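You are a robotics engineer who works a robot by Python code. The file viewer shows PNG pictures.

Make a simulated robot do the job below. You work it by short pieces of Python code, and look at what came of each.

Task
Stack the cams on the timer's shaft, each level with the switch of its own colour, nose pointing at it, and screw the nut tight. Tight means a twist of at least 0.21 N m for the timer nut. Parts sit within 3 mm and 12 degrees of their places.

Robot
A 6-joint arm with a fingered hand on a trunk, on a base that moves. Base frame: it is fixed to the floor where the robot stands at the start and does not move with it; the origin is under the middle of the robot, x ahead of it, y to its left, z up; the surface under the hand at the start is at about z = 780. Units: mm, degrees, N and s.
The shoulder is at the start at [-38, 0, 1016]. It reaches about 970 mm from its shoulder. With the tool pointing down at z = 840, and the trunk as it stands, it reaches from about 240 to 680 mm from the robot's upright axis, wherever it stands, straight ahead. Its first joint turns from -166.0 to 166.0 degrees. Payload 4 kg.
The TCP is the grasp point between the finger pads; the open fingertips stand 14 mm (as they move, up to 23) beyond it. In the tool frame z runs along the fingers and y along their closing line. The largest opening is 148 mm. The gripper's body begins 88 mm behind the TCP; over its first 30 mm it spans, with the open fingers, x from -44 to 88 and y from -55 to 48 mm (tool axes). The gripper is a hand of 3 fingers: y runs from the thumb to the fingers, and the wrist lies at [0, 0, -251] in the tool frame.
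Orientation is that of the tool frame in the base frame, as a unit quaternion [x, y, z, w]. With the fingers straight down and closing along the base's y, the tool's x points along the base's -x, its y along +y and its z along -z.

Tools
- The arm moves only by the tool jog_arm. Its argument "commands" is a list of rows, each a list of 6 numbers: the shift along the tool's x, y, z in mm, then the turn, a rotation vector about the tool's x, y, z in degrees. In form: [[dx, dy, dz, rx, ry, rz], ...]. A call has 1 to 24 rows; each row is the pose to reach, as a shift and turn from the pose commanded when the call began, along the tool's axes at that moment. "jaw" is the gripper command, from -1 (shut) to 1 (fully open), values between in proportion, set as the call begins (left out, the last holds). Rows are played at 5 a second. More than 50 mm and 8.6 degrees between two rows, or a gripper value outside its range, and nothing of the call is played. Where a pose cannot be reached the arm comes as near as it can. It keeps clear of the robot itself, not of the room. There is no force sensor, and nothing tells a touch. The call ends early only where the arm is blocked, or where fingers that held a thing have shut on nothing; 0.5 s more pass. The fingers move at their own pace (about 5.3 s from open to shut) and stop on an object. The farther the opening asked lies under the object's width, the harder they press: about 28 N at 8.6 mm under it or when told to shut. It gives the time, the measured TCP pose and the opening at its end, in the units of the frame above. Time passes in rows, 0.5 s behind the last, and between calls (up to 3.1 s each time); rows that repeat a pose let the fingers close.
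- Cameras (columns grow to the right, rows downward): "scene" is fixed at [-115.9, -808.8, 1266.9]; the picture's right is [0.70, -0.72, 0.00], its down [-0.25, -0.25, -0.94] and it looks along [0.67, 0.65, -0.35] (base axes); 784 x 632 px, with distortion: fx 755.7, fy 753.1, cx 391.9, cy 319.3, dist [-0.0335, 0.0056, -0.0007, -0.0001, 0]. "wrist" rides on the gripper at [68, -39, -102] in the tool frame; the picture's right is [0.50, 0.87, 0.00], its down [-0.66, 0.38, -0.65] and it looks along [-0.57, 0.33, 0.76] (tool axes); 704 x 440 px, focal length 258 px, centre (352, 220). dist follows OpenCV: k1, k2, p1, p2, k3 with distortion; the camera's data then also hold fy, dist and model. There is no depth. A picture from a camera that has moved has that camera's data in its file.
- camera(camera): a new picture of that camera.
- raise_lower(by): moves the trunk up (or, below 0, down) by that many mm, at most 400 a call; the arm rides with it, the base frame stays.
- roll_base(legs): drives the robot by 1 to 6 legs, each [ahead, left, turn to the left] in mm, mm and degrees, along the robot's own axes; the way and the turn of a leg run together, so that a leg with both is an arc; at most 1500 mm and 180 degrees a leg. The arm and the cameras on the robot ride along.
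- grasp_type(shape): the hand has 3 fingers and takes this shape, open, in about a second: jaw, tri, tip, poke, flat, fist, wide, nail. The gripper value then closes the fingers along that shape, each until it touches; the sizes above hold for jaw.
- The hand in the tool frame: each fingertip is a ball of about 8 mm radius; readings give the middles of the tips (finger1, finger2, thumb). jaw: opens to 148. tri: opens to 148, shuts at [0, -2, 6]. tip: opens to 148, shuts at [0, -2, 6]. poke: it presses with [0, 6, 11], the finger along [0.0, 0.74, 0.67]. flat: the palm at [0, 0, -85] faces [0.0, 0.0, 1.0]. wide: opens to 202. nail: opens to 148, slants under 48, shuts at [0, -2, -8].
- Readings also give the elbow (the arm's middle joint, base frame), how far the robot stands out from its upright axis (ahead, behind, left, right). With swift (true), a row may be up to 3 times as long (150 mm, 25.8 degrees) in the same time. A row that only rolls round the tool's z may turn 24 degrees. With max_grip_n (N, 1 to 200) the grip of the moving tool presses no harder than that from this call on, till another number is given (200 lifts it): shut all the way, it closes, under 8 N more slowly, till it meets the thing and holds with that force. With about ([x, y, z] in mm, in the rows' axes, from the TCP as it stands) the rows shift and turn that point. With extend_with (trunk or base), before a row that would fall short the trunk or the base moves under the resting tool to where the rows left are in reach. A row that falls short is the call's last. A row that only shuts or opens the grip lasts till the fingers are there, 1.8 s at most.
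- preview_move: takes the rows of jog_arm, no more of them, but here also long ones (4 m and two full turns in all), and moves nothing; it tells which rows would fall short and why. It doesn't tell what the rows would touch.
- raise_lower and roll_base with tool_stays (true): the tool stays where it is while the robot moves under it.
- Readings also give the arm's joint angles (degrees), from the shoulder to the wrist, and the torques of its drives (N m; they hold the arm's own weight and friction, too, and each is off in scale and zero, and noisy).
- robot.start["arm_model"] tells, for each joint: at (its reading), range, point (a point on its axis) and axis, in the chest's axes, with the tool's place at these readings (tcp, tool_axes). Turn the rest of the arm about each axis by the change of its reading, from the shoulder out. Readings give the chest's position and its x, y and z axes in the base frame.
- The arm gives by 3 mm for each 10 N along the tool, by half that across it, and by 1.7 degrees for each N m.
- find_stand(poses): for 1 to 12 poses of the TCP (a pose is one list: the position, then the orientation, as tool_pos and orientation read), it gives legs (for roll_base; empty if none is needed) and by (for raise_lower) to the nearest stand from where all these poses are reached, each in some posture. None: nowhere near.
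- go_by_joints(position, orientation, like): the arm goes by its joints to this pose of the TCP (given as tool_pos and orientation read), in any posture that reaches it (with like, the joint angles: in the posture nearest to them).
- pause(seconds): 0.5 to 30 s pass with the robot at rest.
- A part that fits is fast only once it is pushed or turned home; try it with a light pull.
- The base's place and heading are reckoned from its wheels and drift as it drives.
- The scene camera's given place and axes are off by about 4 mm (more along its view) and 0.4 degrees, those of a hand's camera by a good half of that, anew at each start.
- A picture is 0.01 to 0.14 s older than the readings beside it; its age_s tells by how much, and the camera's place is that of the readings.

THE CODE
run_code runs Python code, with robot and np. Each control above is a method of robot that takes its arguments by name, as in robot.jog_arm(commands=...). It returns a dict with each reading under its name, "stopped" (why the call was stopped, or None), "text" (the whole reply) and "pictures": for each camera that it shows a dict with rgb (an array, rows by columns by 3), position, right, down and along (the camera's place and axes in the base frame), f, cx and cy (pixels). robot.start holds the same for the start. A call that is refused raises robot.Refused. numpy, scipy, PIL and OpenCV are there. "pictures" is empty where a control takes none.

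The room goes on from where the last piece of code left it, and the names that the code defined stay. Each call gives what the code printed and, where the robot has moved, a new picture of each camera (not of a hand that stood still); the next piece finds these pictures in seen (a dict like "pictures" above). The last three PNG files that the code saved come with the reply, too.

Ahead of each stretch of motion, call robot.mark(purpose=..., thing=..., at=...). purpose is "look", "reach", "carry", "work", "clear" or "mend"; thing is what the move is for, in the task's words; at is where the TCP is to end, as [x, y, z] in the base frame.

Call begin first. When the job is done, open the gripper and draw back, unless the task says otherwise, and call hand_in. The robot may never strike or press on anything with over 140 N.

Request:
begin()

```text
The code runs in /workdir/runs/start0.
t: 0.0
tool_pos: [431.2, -84.7, 1110.9]
orientation: [0.001, 1.0, 0.0, 0.0]
opening: 147.8
shape: jaw
fingertips: [[71.2, 40.8, 6.2], [-71.4, 41.4, 5.9], [-0.2, -81.7, 6.0]]
joint angles: [12.1, 3.8, 0.0, 82.9, 2.3, 82.6, -102.2]
joint torques: [0.57, -14.5, 0.12, -8.63, 0.24, 0.32, 0.02]
elbow: [94.7, -10.3, 1366.9]
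trunk travel left (down, up): [-165.0, 151.0]
robot x, y, heading: [-4.9, 0.4, 0.0]
stands out: [515.0, 314.0, 360.0, 260.0]
chest position: [-68.5, 1.2, 1021.5]
chest axes: [[0.9817, 0.0, -0.1907], [0.0, 1.0, 0.0], [0.1907, 0.0, 0.9817]]
at 0 s; pictures: scene, wrist
```

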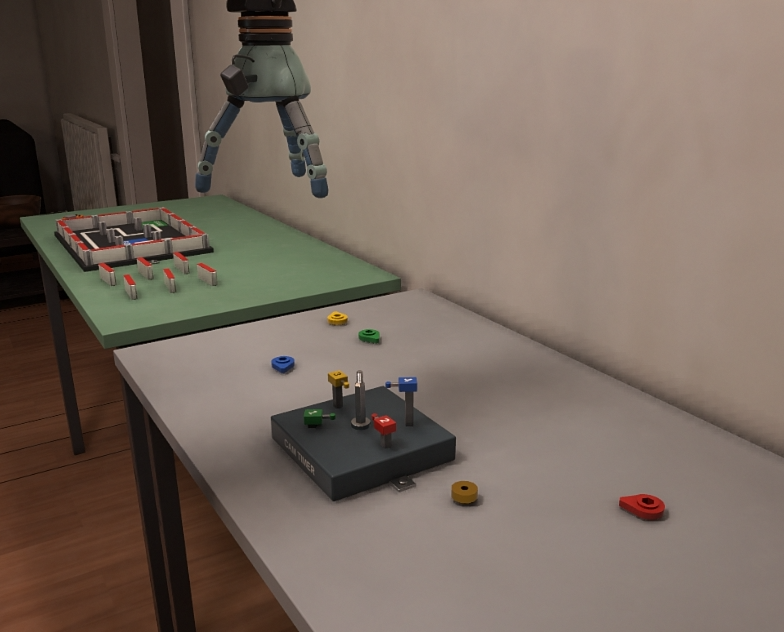

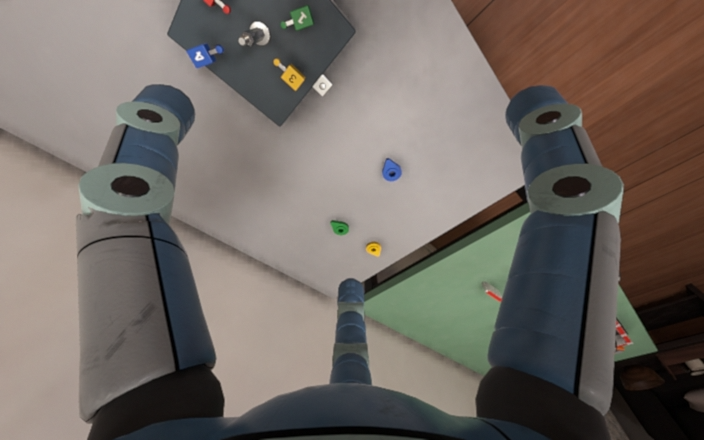

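```python
import cv2, json
from PIL import Image
S=robot.start
print(S.keys())
print(S['arm_model'])
for k,p in S['pictures'].items():
    print(k,{a:(b if a!='rgb' else b.shape) for a,b in p.items()})
def crop(p,x0,y0,x1,y1,s,name):
    im=p['rgb'] if isinstance(p,dict) else p
    c=cv2.resize(np.ascontiguousarray(im[y0:y1,x0:x1]),None,fx=s,fy=s,interpolation=cv2.INTER_CUBIC)
    Image.fromarray(c).save(name)
P0=S['pictures']
crop(P0['scene'],260,350,490,520,5,'a.png')
crop(P0['wrist'],160,0,370,135,5,'b.png')
crop(P0['scene'],255,300,400,385,8,'c.png')
```

```text
dict_keys(['stopped', 'text', 't', 'tool_pos', 'orientation', 'opening', 'shape', 'fingertips', 'joint angles', 'joint torques', 'elbow', 'trunk travel left (down, up)', 'robot x, y, heading', 'stands out', 'chest position', 'chest axes', 'pictures', 'arm_model'])
{'at': [12.13, 3.78, 0.0, 82.86, 2.31, 82.6, -102.21], 'range': [[-164.0, 164.0], [-84.0, 118.0], [0.0, 0.0], [2.0, 147.0], [-164.0, 164.0], [-115.0, 115.0], [-172.0, 172.0]], 'point': [[30.0, 0.0, -167.5], [30.0, 0.0, 0.0], [37.3, -1.6, 112.1], [91.3, -13.2, 371.1], [197.0, -35.9, 415.5], [426.4, -85.2, 429.3], [439.7, -85.2, 360.5]], 'axis': [[0.0, 0.0, -1.0], [0.2101, 0.9777, 0.0], [0.0, 0.0, 0.0], [0.2101, 0.9777, 0.0], [0.976, -0.2098, 0.0585], [0.2077, 0.9774, 0.0403], [0.1908, -0.0001, -0.9816]], 'slides': [False, False, False, False, False, False, False], 'tcp': [474.2, -85.2, 183.2], 'tool_axes': [[-0.9816, 0.0, -0.1908], [0.0, 1.0, 0.0], [0.1908, -0.0001, -0.9816]]}
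scene {'position': array([-115.9, -808.8, 1266.9]), 'right': array([ 0.6977, -0.7164,  0.    ]), 'down': array([-0.2524, -0.2458, -0.9359]), 'along': array([ 0.6704,  0.653 , -0.3523]), 'f': 755.7, 'cx': 391.9, 'cy': 319.3, 'fy': 753.1, 'dist': array([-0.0335,  0.0056, -0.0007, -0.0001,  0.    ]), 'model': 'radial', 'age_s': 0.048, 'rgb': (632, 784, 3)}
wrist {'position': array([ 366. , -125.4, 1210.8]), 'right': array([-4.983e-01,  8.670e-01, -3.000e-04]), 'down': array([0.6554, 0.377 , 0.6546]), 'along': array([ 0.5677,  0.326 , -0.756 ]), 'f': 257.9, 'cx': 352.0, 'cy': 220.0, 'age_s': 0.051, 'rgb': (440, 704, 3)}
at 0 s; pictures: a.png, b.png, c.png
```

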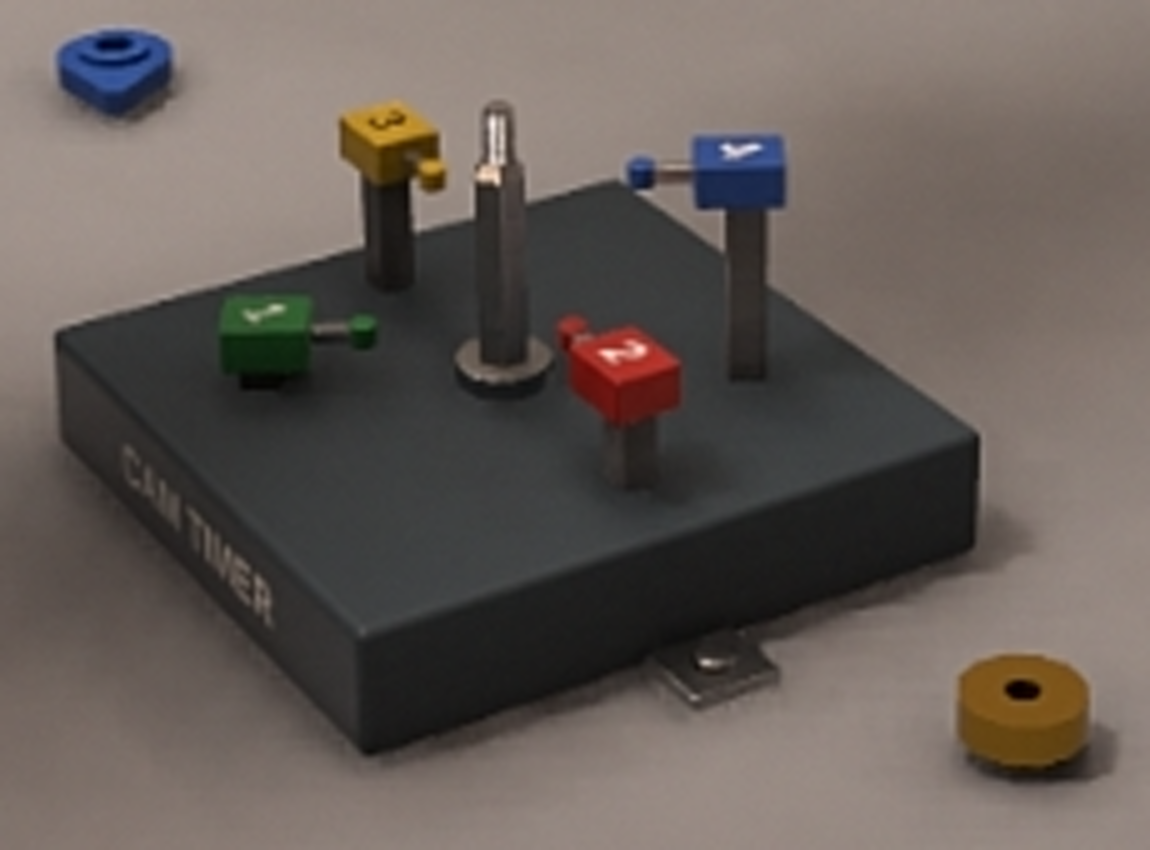

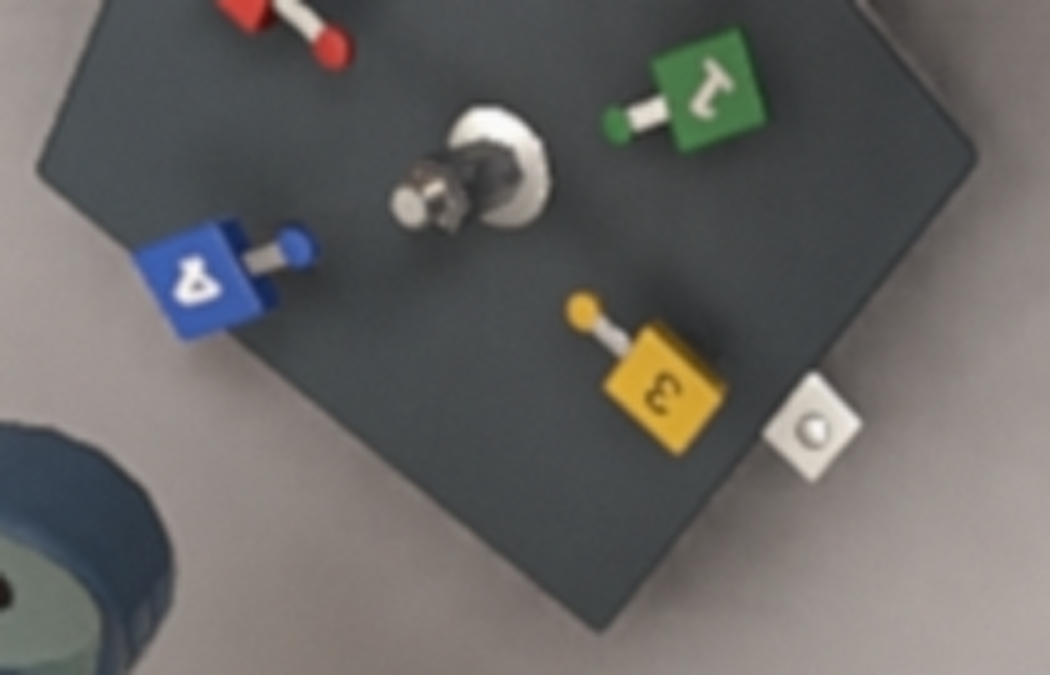

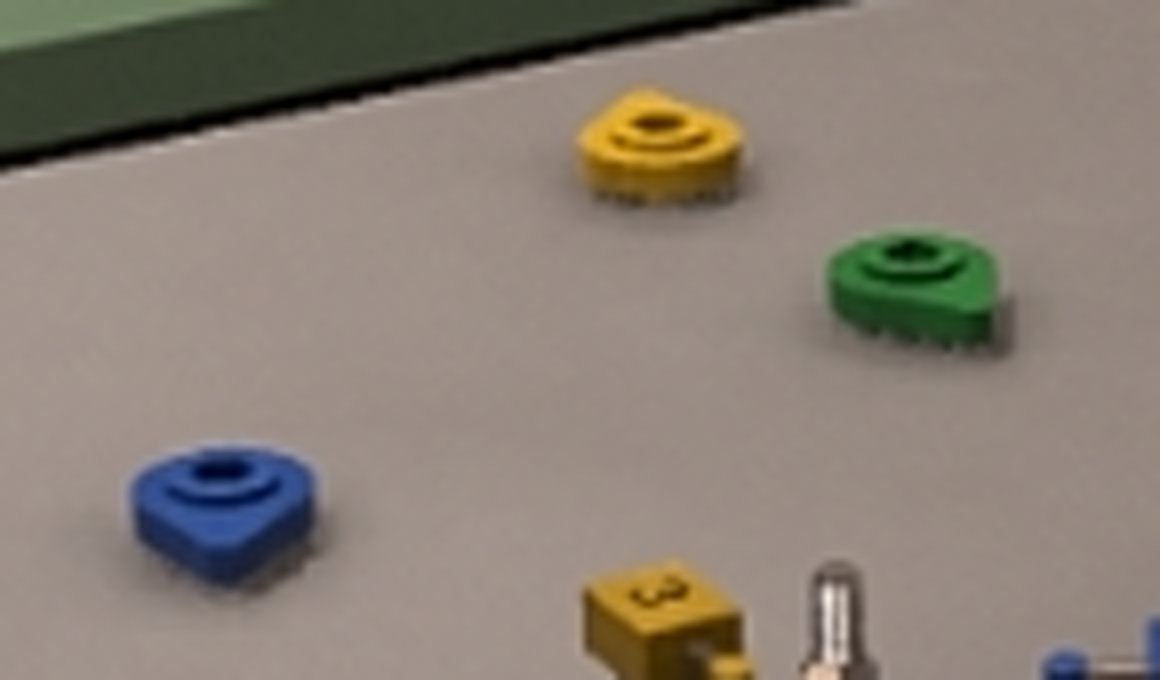

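```python
from scipy.spatial.transform import Rotation as Rot
from scipy.optimize import least_squares
np.set_printoptions(precision=2,suppress=True,linewidth=150)
def camR(p): return np.array([p['right'],p['down'],p['along']],float)
def Kd(p):
    return np.array([[p['f'],0,p['cx']],[0,p.get('fy',p['f']),p['cy']],[0,0,1.]]), np.array(p.get('dist',np.zeros(5)),float)
def ray(p,uv):
    K,d=Kd(p)
    n=cv2.undistortPoints(np.array([[uv]],float),K,d)[0,0]
    v=camR(p).T@np.array([n[0],n[1],1]); return np.array(p['position'],float),v/np.linalg.norm(v)
def proj(p,X):
    K,d=Kd(p); X=np.atleast_2d(np.array(X,float))
    c=(X-p['position'])@camR(p).T
    uv,_=cv2.projectPoints(c,np.zeros(3),np.zeros(3),K,d); return uv[:,0]
def onz(p,uv,z):
    o,v=ray(p,uv); return o+v*(z-o[2])/v[2]
def tri(obs):
    A=np.zeros((3,3));b=np.zeros(3);rs=[ray(p,uv) for p,uv in obs]
    for o,v in rs:
        M=np.eye(3)-np.outer(v,v);A+=M;b+=M@o
    X=np.linalg.solve(A,b)
    return X,[round(float(np.linalg.norm(np.cross(X-o,v))),2) for o,v in rs]
def c2(x0,y0,s): return lambda u,v:(x0+(u+.5)/s-.5,y0+(v+.5)/s-.5)
A=c2(260,350,5);B=c2(160,0,5);C=c2(255,300,8)
sc,wr=P0['scene'],P0['wrist']
pts={'tip':(A(497,106),B(409,205)),'gball':(A(362,331),B(620,124)),'rball':(A(572,331),B(334,48)),'yball':(A(431,174),B(583,311)),'bball':(A(641,172),B(297,246)),
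'g1':(A(265,312),B(709,90)),'y3':(A(388,121),B(664,392)),'b4':(A(740,150),B(197,281)),'cornerL':(A(56,335),B(977,155)),'cornerF':(A(617,180),B(601,634)),'cornerR':(A(978,434),B(37,170)),
'collar':(A(503,361),B(499,166)),'blue':(C(224,470),(392,173)),'green':(C(911,250),(341,229)),'yellow':(C(659,123),(374,250))}
for k,(a,b) in pts.items(): print(k,*tri([(sc,a),(wr,b)]))
print('red',onz(sc,(647,500),792),'nut',onz(sc,A(1023,689),795))
crop(P0['scene'],430,465,680,535,5,'a.png')
crop(P0['wrist'],315,150,415,265,8,'b.png')
```

```text
tip [ 450.03 -205.45  890.56] [2.31, 2.31]
gball [ 425.7  -181.79  829.89] [2.34, 2.34]
rball [ 441.96 -238.63  844.97] [2.19, 2.19]
yball [ 458.51 -172.51  858.63] [2.8, 2.8]
bball [ 474.63 -229.47  872.72] [2.25, 2.25]
g1 [ 408.75 -165.46  835.36] [2.32, 2.32]
y3 [ 464.12 -149.62  863.77] [2.25, 2.25]
b4 [ 491.09 -245.9   878.19] [1.56, 1.56]
cornerL [ 389.84 -104.95  813.4 ] [2.5, 2.5]
cornerF [ 550.29 -145.53  816.32] [2.16, 2.16]
cornerR [ 509.75 -306.96  816.36] [1.27, 1.27]
collar [ 449.84 -206.04  821.46] [2.13, 2.13]
blue [538.45  61.17 797.54] [3.12, 3.12]
green [705.28  43.82 801.7 ] [1.9, 1.9]
yellow [726.08 144.1  799.43] [3.48, 3.48]
red [ 579.12 -521.14  792.  ] nut [ 456.06 -364.14  795.  ]
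at 0 s; pictures: a.png, b.png
```

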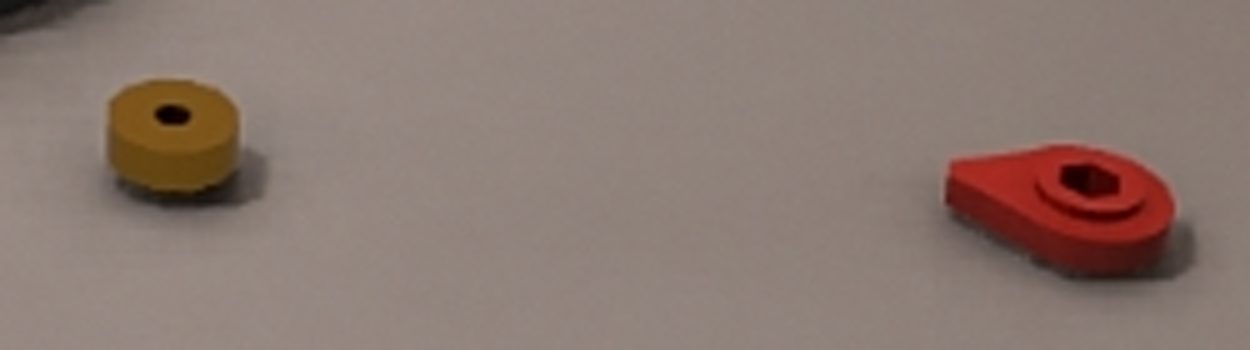

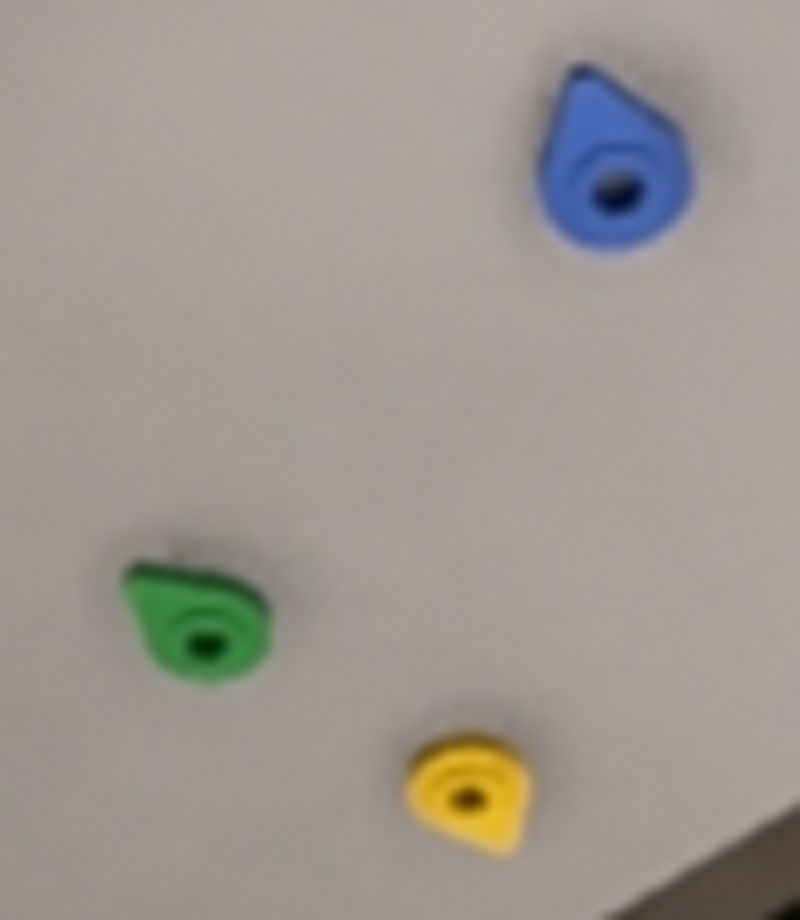

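```python
for uv in [(114,351),(313,631),(418,290),(783,458)]: print(uv,onz(sc,uv,782))
for uv in [(165,631),(192,631),(80,452)]: print(uv,onz(sc,uv,0),onz(sc,uv,300))
def Rdown(yaw): # yaw: rotation about base z from the start orientation
    return Rot.from_euler('z',yaw,degrees=True)*Rot.from_quat([0,1,0,0])
def pose(p,yaw): return list(map(float,p))+list(map(float,Rdown(yaw).as_quat()))
allp=[(705,44,795),(726,144,795),(538,61,795),(579,-521,795),(456,-364,795),(450,-206,830),(450,-206,940),(726,144,900),(579,-521,900)]
print(robot.find_stand(poses=[pose(p,0) for p in allp])['text'])
for p in allp[:4]: print(p,robot.find_stand(poses=[pose(p,0)])['text'])
print(S['text'])
```

```text
(114, 351) [381.39 313.52 782.  ]
(313, 631) [ 205.41 -400.    782.  ]
(418, 290) [965.25 170.28 782.  ]
(783, 458) [ 793.97 -594.61  782.  ]
(165, 631) [486.65 498.94   0.  ] [343.96 189.27 300.  ]
(192, 631) [530.07 455.28   0.  ] [377.1  155.95 300.  ]
(80, 452) [ 704.34 1407.59    0.  ] [510.11 882.75 300.  ]
legs: [[225.0, -75.0, 0.0]]
by: 0.0
(705, 44, 795) legs: [[225.0, 0.0, 0.0]]
by: 0.0
(726, 144, 795) legs: [[225.0, 0.0, 0.0]]
by: 0.0
(538, 61, 795) legs: []
by: 0.0
(579, -521, 795) legs: [[150.0, -225.0, 0.0]]
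by: 0.0
t: 0.0
tool_pos: [431.2, -84.7, 1110.9]
orientation: [0.001, 1.0, 0.0, 0.0]
opening: 147.8
shape: jaw
fingertips: [[71.2, 40.8, 6.2], [-71.4, 41.4, 5.9], [-0.2, -81.7, 6.0]]
joint angles: [12.1, 3.8, 0.0, 82.9, 2.3, 82.6, -102.2]
joint torques: [0.57, -14.5, 0.12, -8.63, 0.24, 0.32, 0.02]
elbow: [94.7, -10.3, 1366.9]
trunk travel left (down, up): [-165.0, 151.0]
robot x, y, heading: [-4.9, 0.4, 0.0]
stands out: [515.0, 314.0, 360.0, 260.0]
chest position: [-68.5, 1.2, 1021.5]
chest axes: [[0.9817, 0.0, -0.1907], [0.0, 1.0, 0.0], [0.1907, 0.0, 0.9817]]
at 0 s; pictures: scene, wrist
```

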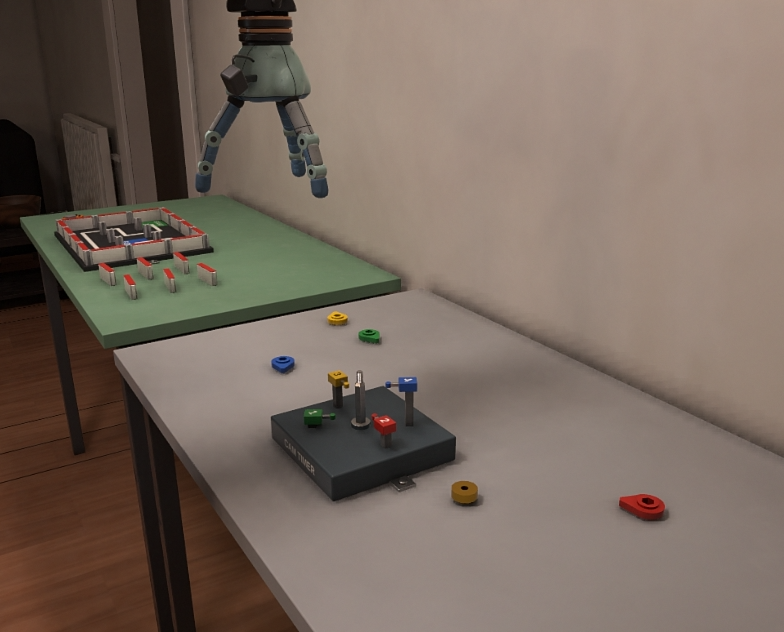

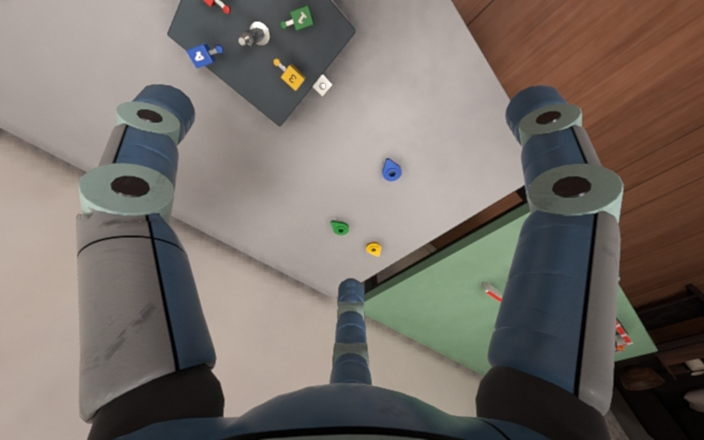

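```python
AM=S['arm_model']
def fk(q,st):
    T=np.eye(4)
    for i in range(7):
        ax=np.array(AM['axis'][i],float)
        if np.linalg.norm(ax)<.5: continue
        ax/=np.linalg.norm(ax)
        R=Rot.from_rotvec(ax*np.radians(q[i]-AM['at'][i])).as_matrix(); p=np.array(AM['point'][i])
        M=np.eye(4);M[:3,:3]=R;M[:3,3]=p-R@p;T=T@M
    Cx=np.array(st['chest axes']).T
    return np.array(st['chest position'])+Cx@(T[:3,:3]@AM['tcp']+T[:3,3]), Rot.from_matrix(Cx@T[:3,:3]@np.array(AM['tool_axes']).T)
print(fk(S['joint angles'],S)[0])
rng=np.array(AM['range']); idx=[0,1,3,4,5,6]
def ik(p,R,st,q0=None):
    q0=np.array(q0 if q0 is not None else st['joint angles'],float)
    def f(x):
        q=q0.copy();q[idx]=x;a,b=fk(q,st)
        return np.r_[a-p,(b*R.inv()).as_rotvec()*300]
    r=least_squares(f,q0[idx]);q=q0.copy();q[idx]=r.x
    return q,round(float(np.linalg.norm(r.fun)),1)
def rel(p0,R0,p,R):
    return list(map(float,np.r_[R0.inv().apply(np.array(p,float)-p0),(R0.inv()*R).as_rotvec(degrees=True)]))
p0=np.array(S['tool_pos']);R0=Rot.from_quat(S['orientation'])
for p in allp[:2]+allp[3:4]:
    print(robot.preview_move(commands=[rel(p0,R0,p,R0)])['text'])
for b in [(110,-80),(130,-80),(150,-80)]:
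    st=dict(S);st['chest position']=np.array(S['chest position'])+[b[0],b[1],0]
    print(b)
    for p in allp: print('  ',p,*ik(np.array(p),Rdown(0),st))
print(ik(p0,Rdown(30),S))
```

```text
[ 431.85  -83.8  1110.5 ]
would fall short: row 1 (row 1: the arm is stretched; short by 38.0 mm and 0.0 degrees; the last pose is in reach with the trunk moved by 150.0 mm; with extend_with the robot looks for a place from which the rows are in reach)
fingertips at the last pose, as now bent (base frame): [[635.0, 85.0, 789.0], [777.0, 85.0, 789.0], [706.0, -38.0, 789.0]]
would fall short: row 1 (row 1: the arm is stretched; short by 90.0 mm and 0.0 degrees; no clear posture reaches the last pose from here; it does with the base 100.0 mm ahead and 0.0 to the left and the trunk moved by 150.0; it does with the tool turned by [0.0, -30.0, 0.0] degrees about the base axes; with extend_with the robot looks for a place from which the rows are in reach)
fingertips at the last pose, as now bent (base frame): [[656.0, 185.0, 789.0], [798.0, 185.0, 789.0], [727.0, 62.0, 789.0]]
would fall short: row 1 (row 1: the arm is stretched; short by 135.0 mm and 0.0 degrees; no clear posture reaches the last pose from here; it does with the base 200.0 mm ahead and 0.0 to the left; with extend_with the robot looks for a place from which the rows are in reach)
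fingertips at the last pose, as now bent (base frame): [[511.0, -480.0, 789.0], [653.0, -480.0, 789.0], [582.0, -603.0, 789.0]]
(110, -80)
   (705, 44, 795) [-11.26  45.12   0.    65.63  -2.51  58.48 -77.63] 0.0
   (726, 144, 795) [-19.27  55.04   0.    46.02  -3.88  68.59 -69.64] 0.0
   (538, 61, 795) [-17.16  25.02   0.   107.33  -5.33  37.25 -68.88] 0.0
   (579, -521, 795) [  41.89   52.9     0.     54.86    8.13   64.23 -134.92] 0.0
   (456, -364, 795) [  37.46   25.88    0.    109.11   11.18   36.76 -135.94] 0.0
   (450, -206, 830) [  19.48   11.89    0.    124.18    6.58   33.72 -114.62] 0.0
   (450, -206, 940) [  20.58    0.22    0.    118.07    4.91   51.5  -113.3 ] 0.0
   (726, 144, 900) [-19.85  50.12   0.    38.47  -3.76  81.07 -69.9 ] 0.0
   (579, -521, 900) [  43.08   47.02    0.     48.94    7.71   76.08 -134.41] 0.0
(130, -80)
   (705, 44, 795) [-11.62  41.95   0.    72.17  -2.69  55.13 -77.05] 0.0
   (726, 144, 795) [-19.84  50.67   0.    55.11  -4.13  63.92 -68.68] 0.0
   (538, 61, 795) [-17.89  23.08   0.   111.37  -5.83  35.21 -67.65] 0.0
   (579, -521, 795) [  43.05   50.09    0.     60.95    8.55   61.15 -136.67] 0.0
   (456, -364, 795) [  38.97   24.43    0.    112.43   12.03   35.14 -138.33] 0.0
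   (450, -206, 830) [  20.51    9.97    0.    127.71    7.2    32.2  -116.27] 0.0
   (450, -206, 940) [  21.74   -2.25    0.    121.46    5.24   50.68 -114.7 ] 0.0
   (726, 144, 900) [-20.45  44.71   0.    49.22  -3.94  75.78 -68.93] 0.0
   (579, -521, 900) [  44.29   43.69    0.     55.7     8.01   72.84 -136.13] 0.0
(150, -80)
   (705, 44, 795) [-12.01  39.07   0.    78.1   -2.88  52.1  -76.43] 0.0
   (726, 144, 795) [-20.43  47.05   0.    62.63  -4.41  60.08 -67.71] 0.0
   (538, 61, 795) [-18.68  21.22   0.   115.27  -6.4   33.25 -66.28] 0.0
   (579, -521, 795) [  44.27   47.64    0.     66.3     8.98   58.45 -138.46] 0.0
   (456, -364, 795) [  40.58   23.06    0.    115.61   12.95   33.61 -140.9 ] 0.0
   (450, -206, 830) [  21.65    8.09    0.    131.16    7.91   30.76 -118.1 ] 0.0
   (450, -206, 940) [  23.02   -4.72    0.    124.73    5.59   49.98 -116.23] 0.0
   (726, 144, 900) [-21.08  40.47   0.    57.52  -4.14  71.78 -67.97] 0.0
   (579, -521, 900) [  45.56   40.85    0.     61.47    8.32   70.12 -137.87] 0.0
(array([  12.25,    3.69,    0.  ,   82.99,    2.34,   82.57, -132.33]), 0.0)
at 0 s; pictures: scene, wrist
```

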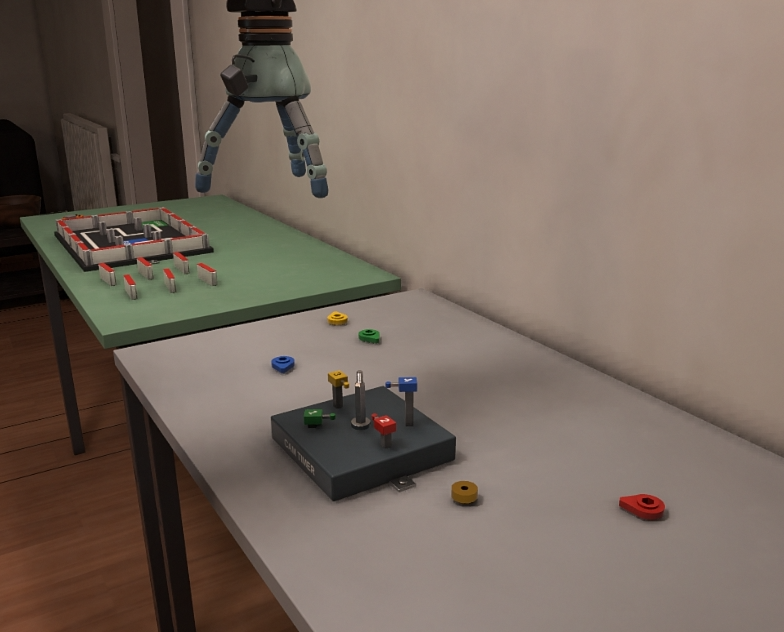

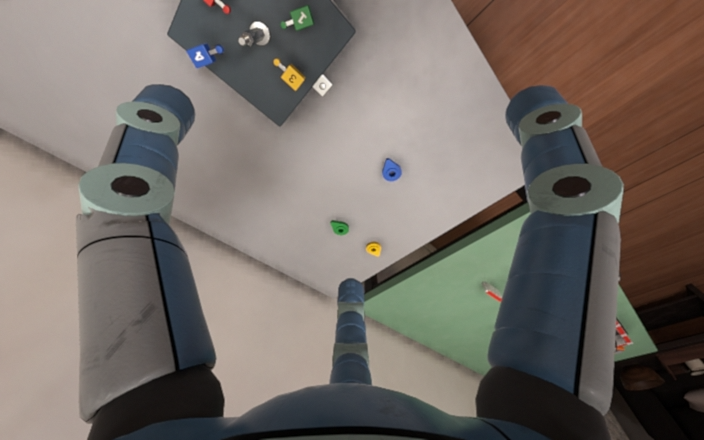

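```python
ims=[robot.camera(camera='scene')['pictures']['scene'] for i in range(6)]
print([np.abs(ims[0]['rgb'].astype(float)-i['rgb']).mean() for i in ims])
sc0=dict(ims[0]);sc0['rgb']=np.mean([i['rgb'] for i in ims],0).round().astype(np.uint8)
ims=[robot.camera(camera='wrist')['pictures']['wrist'] for i in range(4)]
print([(i['position'],i['along']) for i in ims])
wr0=dict(ims[0]);wr0['rgb']=np.mean([i['rgb'] for i in ims],0).round().astype(np.uint8)
def gam(im,g=0.7): return (255*(im/255.)**g).astype(np.uint8)
crop(gam(sc0['rgb']),610,485,680,530,16,'a.png')
crop(gam(sc0['rgb']),335,362,390,437,14,'b.png')
crop(gam(sc0['rgb']),180,20,345,210,5,'c.png')
```

```text
[np.float64(0.0), np.float64(0.8010224263756135), np.float64(0.7997926623180918), np.float64(0.7994858940411608), np.float64(0.7997058791871179), np.float64(0.8001317219925945)]
[(array([ 366. , -125.4, 1210.8]), array([ 0.57,  0.33, -0.76])), (array([ 366. , -125.4, 1210.8]), array([ 0.57,  0.33, -0.76])), (array([ 366. , -125.4, 1210.8]), array([ 0.57,  0.33, -0.76])), (array([ 366. , -125.4, 1210.8]), array([ 0.57,  0.33, -0.76]))]
at 0 s; pictures: a.png, b.png, c.png
```

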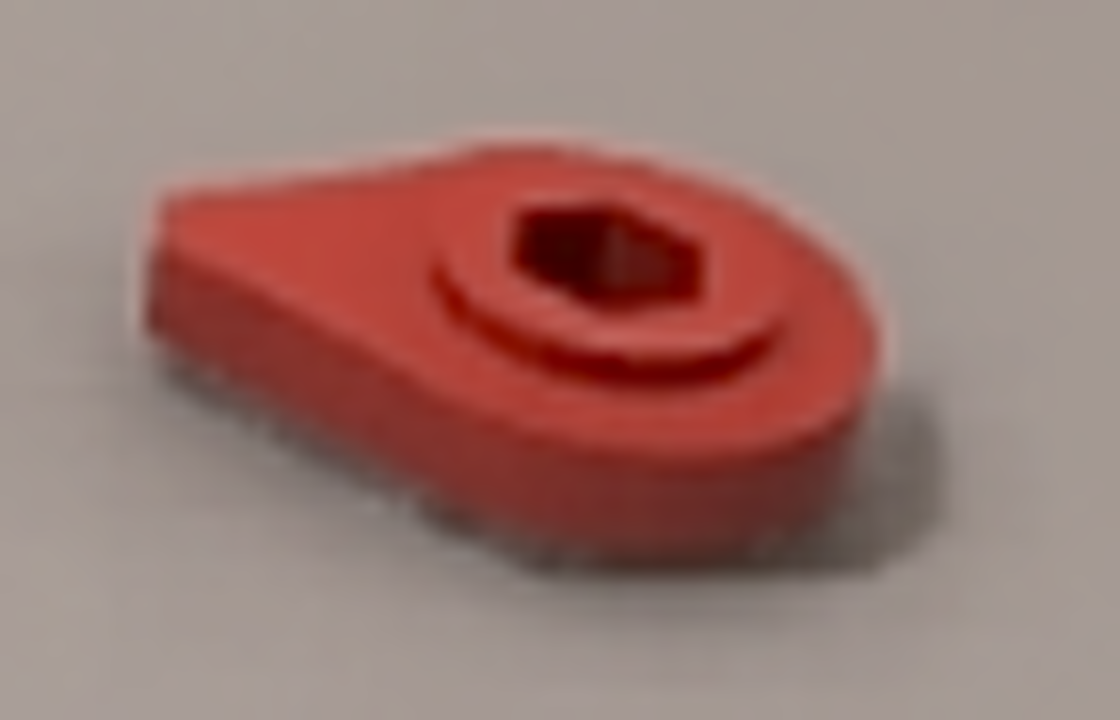

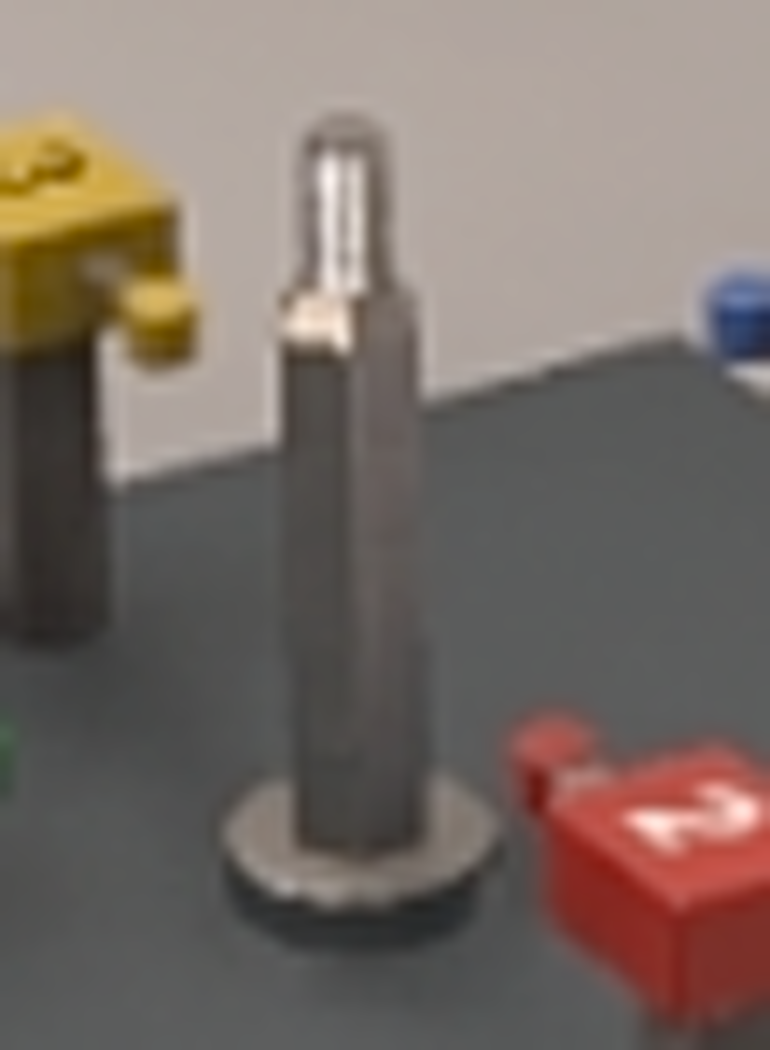

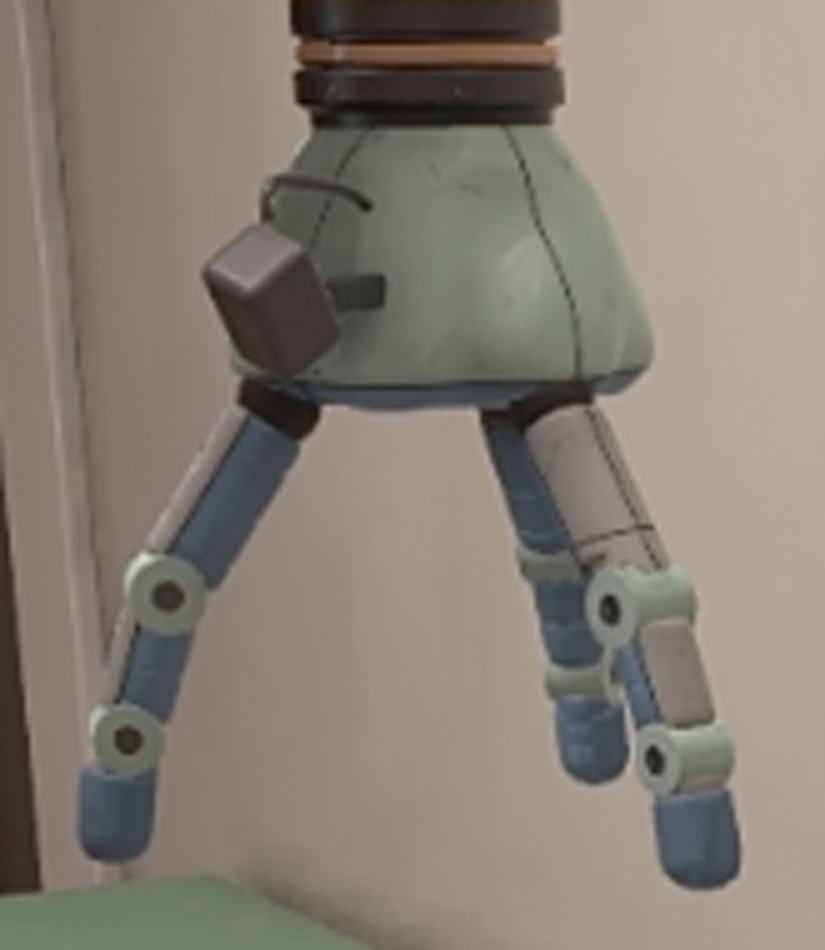

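```python
from scipy.ndimage import map_coordinates
from scipy.spatial import ConvexHull
D=c2(610,485,16)
zt=797
for n,uv in dict(h1=(518,207),h2=(615,200),h3=(703,247),h4=(697,302),h5=(598,310),h6=(511,262),hubL=(435,245),hubR=(785,305),hubF=(640,358)).items(): print(n,onz(sc0,D(*uv),zt))
for z in (794,793):
  print(z,[ (n,onz(sc0,D(*uv),z)[:2]) for n,uv in dict(n1=(163,200),n2=(152,245),F=(660,460),R=(882,350),B=(530,145)).items()])
X=onz(sc0,D(660,460),794)
for dz in (8,10,11,12): print(dz,(proj(sc0,X-[0,0,dz])[0]-[610,485]+.5)*16)
def colscore(rgb,col):
    f=rgb.astype(float);r,g,b=f[...,0],f[...,1],f[...,2];s=r+g+b+20
    return {'red':(r-g)/s,'green':(g-r)/s,'blue':(b-r)/s,'yellow':((r+g)/2-b)/s}[col]
def outline(R=18,L=30,w=2.5,n=72):
    a=np.linspace(0,2*np.pi,n,endpoint=False);P=np.r_[np.c_[R*np.cos(a),R*np.sin(a)],[[L,w],[L,-w]]]
    return P[ConvexHull(P).vertices]
def place2(P,x,y,ang,z):
    c,s=np.cos(np.radians(ang)),np.sin(np.radians(ang))
    return np.c_[x+c*P[:,0]-s*P[:,1],y+s*P[:,0]+c*P[:,1],np.full(len(P),z)]
E=c2(315,150,8)
for n,h,t in [('blue',E(617,191),E(582,75)),('green',E(207,646),E(130,582)),('yellow',E(468,799),E(512,853))]:
    a=onz(wr0,h,797);b=onz(wr0,t,794);d=b-a;print(n,a,np.hypot(*d[:2]),np.degrees(np.arctan2(d[1],d[0])))
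F=c2(335,362,14)
for z in (818,822,870,874,878,890): print(z,(proj(sc0,tri([(sc0,F(345,133)),(wr0,B(409,205))])[0]*[1,1,0]+[0,0,z])[0]-[335,362]+.5)*14)
```

```text
h1 [ 572.45 -517.88  797.  ]
h2 [ 577.8  -522.28  797.  ]
h3 [ 576.71 -529.23  797.  ]
h4 [ 570.37 -531.94  797.  ]
h5 [ 564.9  -527.55  797.  ]
h6 [ 566.06 -520.64  797.  ]
hubL [ 564.36 -515.95  797.  ]
hubR [ 574.14 -536.4   797.  ]
hubF [ 561.66 -532.2   797.  ]
794 [('n1', array([ 560.76, -497.99])), ('n2', array([ 555.35, -500.11])), ('F', array([ 556.04, -536.84])), ('R', array([ 578.12, -541.81])), ('B', array([ 584.4 , -513.05]))]
793 [('n1', array([ 562.2 , -497.33])), ('n2', array([ 556.77, -499.46])), ('F', array([ 557.46, -536.27])), ('R', array([ 579.59, -541.24])), ('B', array([ 585.88, -512.43]))]
8 [644.78 561.77]
10 [641.01 586.89]
11 [639.12 599.44]
12 [637.23 611.98]
blue [542.41  59.84 797.  ] 29.469657606647385 -129.8645453046237
green [715.41  45.95 797.  ] 29.0155812699153 -105.90590273499139
yellow [731.52 141.74 797.  ] 31.225345414212526 58.66293151797552
818 [381.21 867.53]
822 [380.55 827.41]
870 [372.55 335.92]
874 [371.88 294.11]
878 [371.2  252.17]
890 [369.15 125.55]
at 0 s; pictures: none, as the robot has not moved
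```

```python
LOG=[]
def show(r):
    print({k:r.get(k) for k in ['t','stopped','tool_pos','orientation','opening','fingertips','joint angles','joint torques']})
robot.mark(purpose='reach',thing='green cam',at=[712,45,803])
r=robot.roll_base(legs=[[115,-80,0]])
print(r['text']);last=r
```

```text
t: 1.7
tool_pos: [547.6, -164.9, 1111.9]
orientation: [0.001, 1.0, 0.0, 0.0]
opening: 147.8
shape: jaw
fingertips: [[71.2, 40.8, 6.2], [-71.4, 41.4, 5.9], [-0.2, -81.7, 6.0]]
joint angles: [12.1, 3.8, 0.0, 82.9, 2.3, 82.6, -102.2]
joint torques: [-0.32, -14.58, 0.66, -9.04, 0.23, 0.43, -0.03]
elbow: [203.9, -89.0, 1364.3]
trunk travel left (down, up): [-165.0, 151.0]
robot x, y, heading: [115.8, -79.7, -0.1]
stands out: [516.0, 314.0, 359.0, 260.0]
chest position: [47.2, -78.2, 1021.4]
chest axes: [[0.9816, 0.0, -0.1909], [0.0001, 1.0, 0.0002], [0.1909, -0.0002, 0.9816]]
at 2 s; pictures: scene, wrist
```

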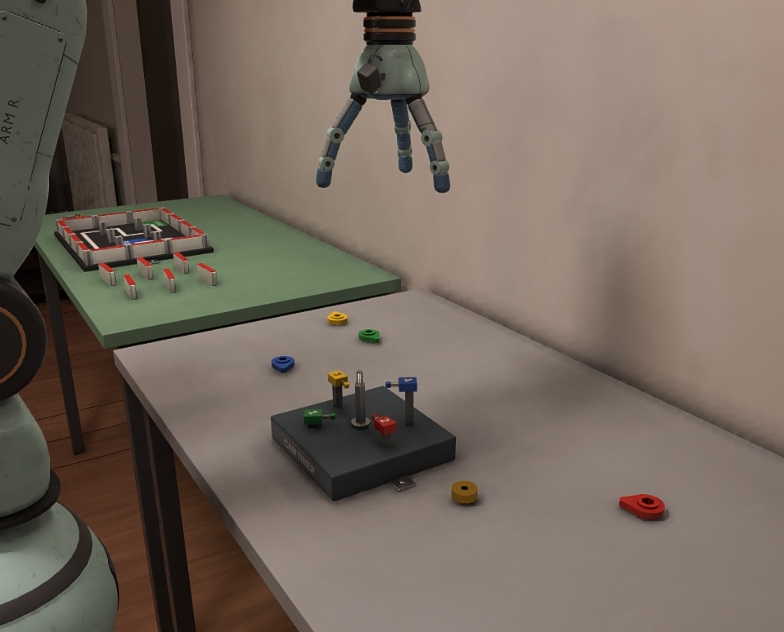

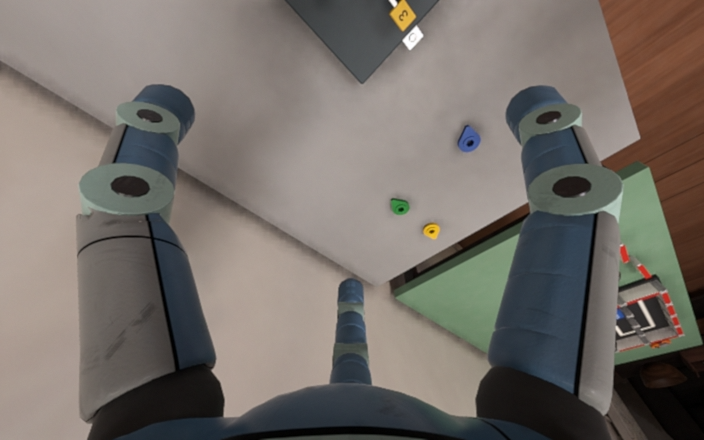

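```python
wr1=seen['wrist']
print(wr1['position']-np.array(last['tool_pos']), wr0['position']-np.array(S['tool_pos']), fk(last['joint angles'],last)[0])
for n,a,b in [('blue',(391.7,173.4),(469.5,142.5)),('green',(340.4,230.3),(401,208.5)),('yellow',(373,249.4),(431.5,230.5))]:
    print(n,tri([(wr0,a),(wr1,b)]),onz(wr1,b,797))
cmd={'p':(np.array(last['tool_pos'])+fk(last['joint angles'],last)[0])/2,'R':Rdown(-0.1),'yaw':-0.1}
def jw(o): return float(np.clip(2*o/148-1,-1,1))
def play(poses,**kw):
    """poses: list of (p,yaw)"""
    global last
    rows=[rel(cmd['p'],cmd['R'],p,Rdown(y)) for p,y in poses]
    r=robot.jog_arm(commands=rows,**kw)
    cmd['p']=np.array(poses[-1][0],float);cmd['yaw']=poses[-1][1];cmd['R']=Rdown(poses[-1][1])
    last=r;LOG.append((dict(cmd),r))
    e=(Rot.from_quat(r['orientation'])*cmd['R'].inv()).as_rotvec(degrees=True)
    print('#',len(LOG)-1,'t',r['t'],'stopped',r['stopped'],'pos',r['tool_pos'],'err',np.array(r['tool_pos'])-cmd['p'],'rot err',e,'open',r['opening'],'\n  tips',r['fingertips'],'\n  q',r['joint angles'],'tau',r['joint torques'])
    return r
def path(way,yaw1,n,yspan=(0,1),rad=40):
    """polyline with rounded corners, eased; yaw changes over the part yspan of the way"""
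    W=[cmd['p'].copy()]+[np.array(w,float) for w in way];pts=[W[0]]
    for i in range(1,len(W)-1):
        a,b,c=W[i-1],W[i],W[i+1];la,lc=np.linalg.norm(a-b),np.linalg.norm(c-b)
        s=b+(a-b)/la*min(rad,la/2);e=b+(c-b)/lc*min(rad,lc/2)
        for t in np.linspace(0,1,15): pts.append((1-t)**2*s+2*t*(1-t)*b+t*t*e)
    pts.append(W[-1]);pts=np.array(pts);d=np.r_[0,np.cumsum(np.linalg.norm(np.diff(pts,axis=0),axis=1))]
    v=np.minimum(np.minimum(np.arange(1,n+1)/2.5,np.arange(n,0,-1)/3.),1);u=np.cumsum(v)/v.sum()
    out=[]
    for k,x in enumerate(u):
        p=np.array([np.interp(x*d[-1],d,pts[:,j]) for j in range(3)])
        f=np.clip((x-yspan[0])/(yspan[1]-yspan[0]),0,1)
        out.append((p,cmd['yaw']+(yaw1-cmd['yaw'])*f))
    P=np.array([cmd['p']]+[o[0] for o in out]);Y=np.array([cmd['yaw']]+[o[1] for o in out])
    print('max step',np.linalg.norm(np.diff(P,axis=0),axis=1).max().round(1),np.abs(np.diff(Y)).max().round(1))
    return out
def prev(poses): print(robot.preview_move(commands=[rel(cmd['p'],cmd['R'],p,Rdown(y)) for p,y in poses])['text'])
ps=path([(712,45,920),(712,45,860)],14,14)
prev(ps)
robot.mark(purpose='reach',thing='green cam',at=[712,45,803])
r=play(ps,jaw=jw(58))
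```

```text
[-68.  -39.2 100. ] [-65.2 -40.7  99.9] [ 547.53 -163.23 1110.27]
blue (array([540.6 ,  57.91, 800.45]), [0.38, 0.38]) [540.89  59.72 797.  ]
green (array([709.57,  42.7 , 803.16]), [0.67, 0.67]) [712.5   45.72 797.  ]
yellow (array([725.07, 136.65, 803.46]), [0.69, 0.69]) [728.38 141.21 797.  ]
max step 31.4 1.2
every row is in reach
fingertips at the last pose, as now bent (base frame): [[633.0, 69.0, 854.0], [770.0, 104.0, 854.0], [731.0, -33.0, 854.0]]
# 0 t 4.8 stopped None pos [711.5, 46.3, 859.7] err [-0.5  1.3 -0.3] rot err [0.1  0.13 0.14] open 57.8 
  tips [[32.2, 18.1, 6.4], [-31.9, 17.7, 6.2], [-0.5, -36.8, 6.5]] 
  q [-11.5, 40.9, 0.0, 62.7, -2.2, 65.8, -91.9] tau [-1.09, -25.44, 0.24, -8.57, 0.19, 0.29, 0.07]
at 5 s; pictures: scene, wrist
```

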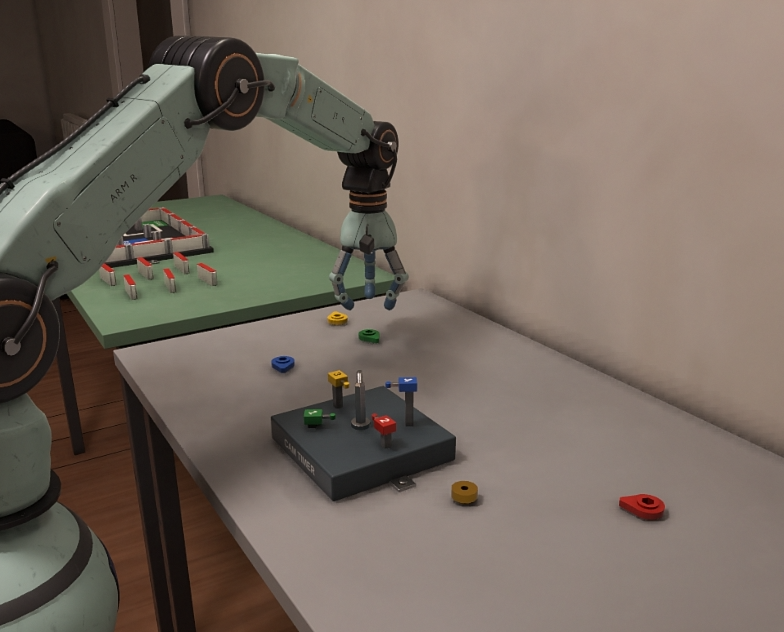

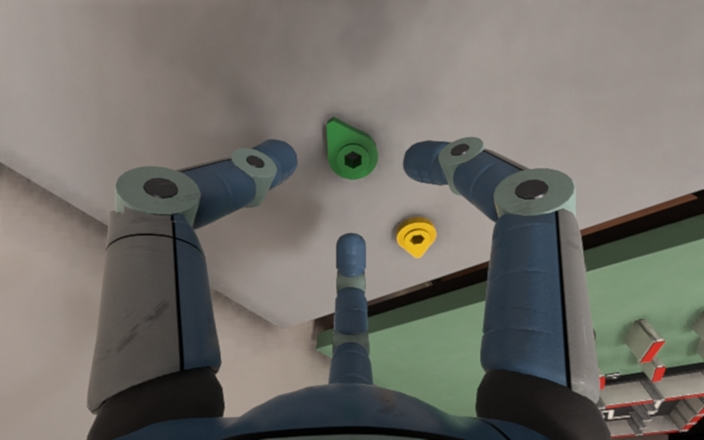

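```python
def avg(cam,n=4):
    ims=[robot.camera(camera=cam)['pictures'][cam] for i in range(n)]
    p=dict(ims[-1]);p['rgb']=np.mean([i['rgb'] for i in ims],0).round().astype(np.uint8);return p
print(r['pictures'].keys(), seen['wrist']['position'])
rc=robot.camera(camera='wrist');print(rc['text'],rc.keys())
wr2=avg('wrist');sc2=avg('scene')
print(wr2['position'],cmd['R'].inv().apply(wr2['position']-cmd['p']), fk(last['joint angles'],last)[0])
np.set_printoptions(precision=4)
for w,y in [(wr0,0),(wr1,-0.1),(wr2,14)]: print(Rdown(y).inv().apply(camR(w)))
np.set_printoptions(precision=2)
crop(gam(wr2['rgb']),310,108,392,188,12,'a.png')
crop(gam(wr2['rgb']),385,205,450,268,12,'b.png')
crop(gam(sc2['rgb']),315,225,425,355,8,'c.png')
```

```text
dict_keys([]) [656.9 -10.1 959.9]
taken dict_keys(['stopped', 'text', 'taken', 'pictures'])
[656.9 -10.1 959.9] [ 66.79 -40.13 -99.9 ] [711.91  45.7  859.11]
[[ 0.4983  0.867   0.0003]
 [-0.6554  0.377  -0.6546]
 [-0.5677  0.326   0.756 ]]
[[ 0.5017  0.865   0.0008]
 [-0.6548  0.3803 -0.6531]
 [-0.5652  0.327   0.7573]]
[[ 0.5012  0.8654 -0.0034]
 [-0.6554  0.377  -0.6544]
 [-0.565   0.3302  0.7561]]
at 5 s; pictures: a.png, b.png, c.png
```

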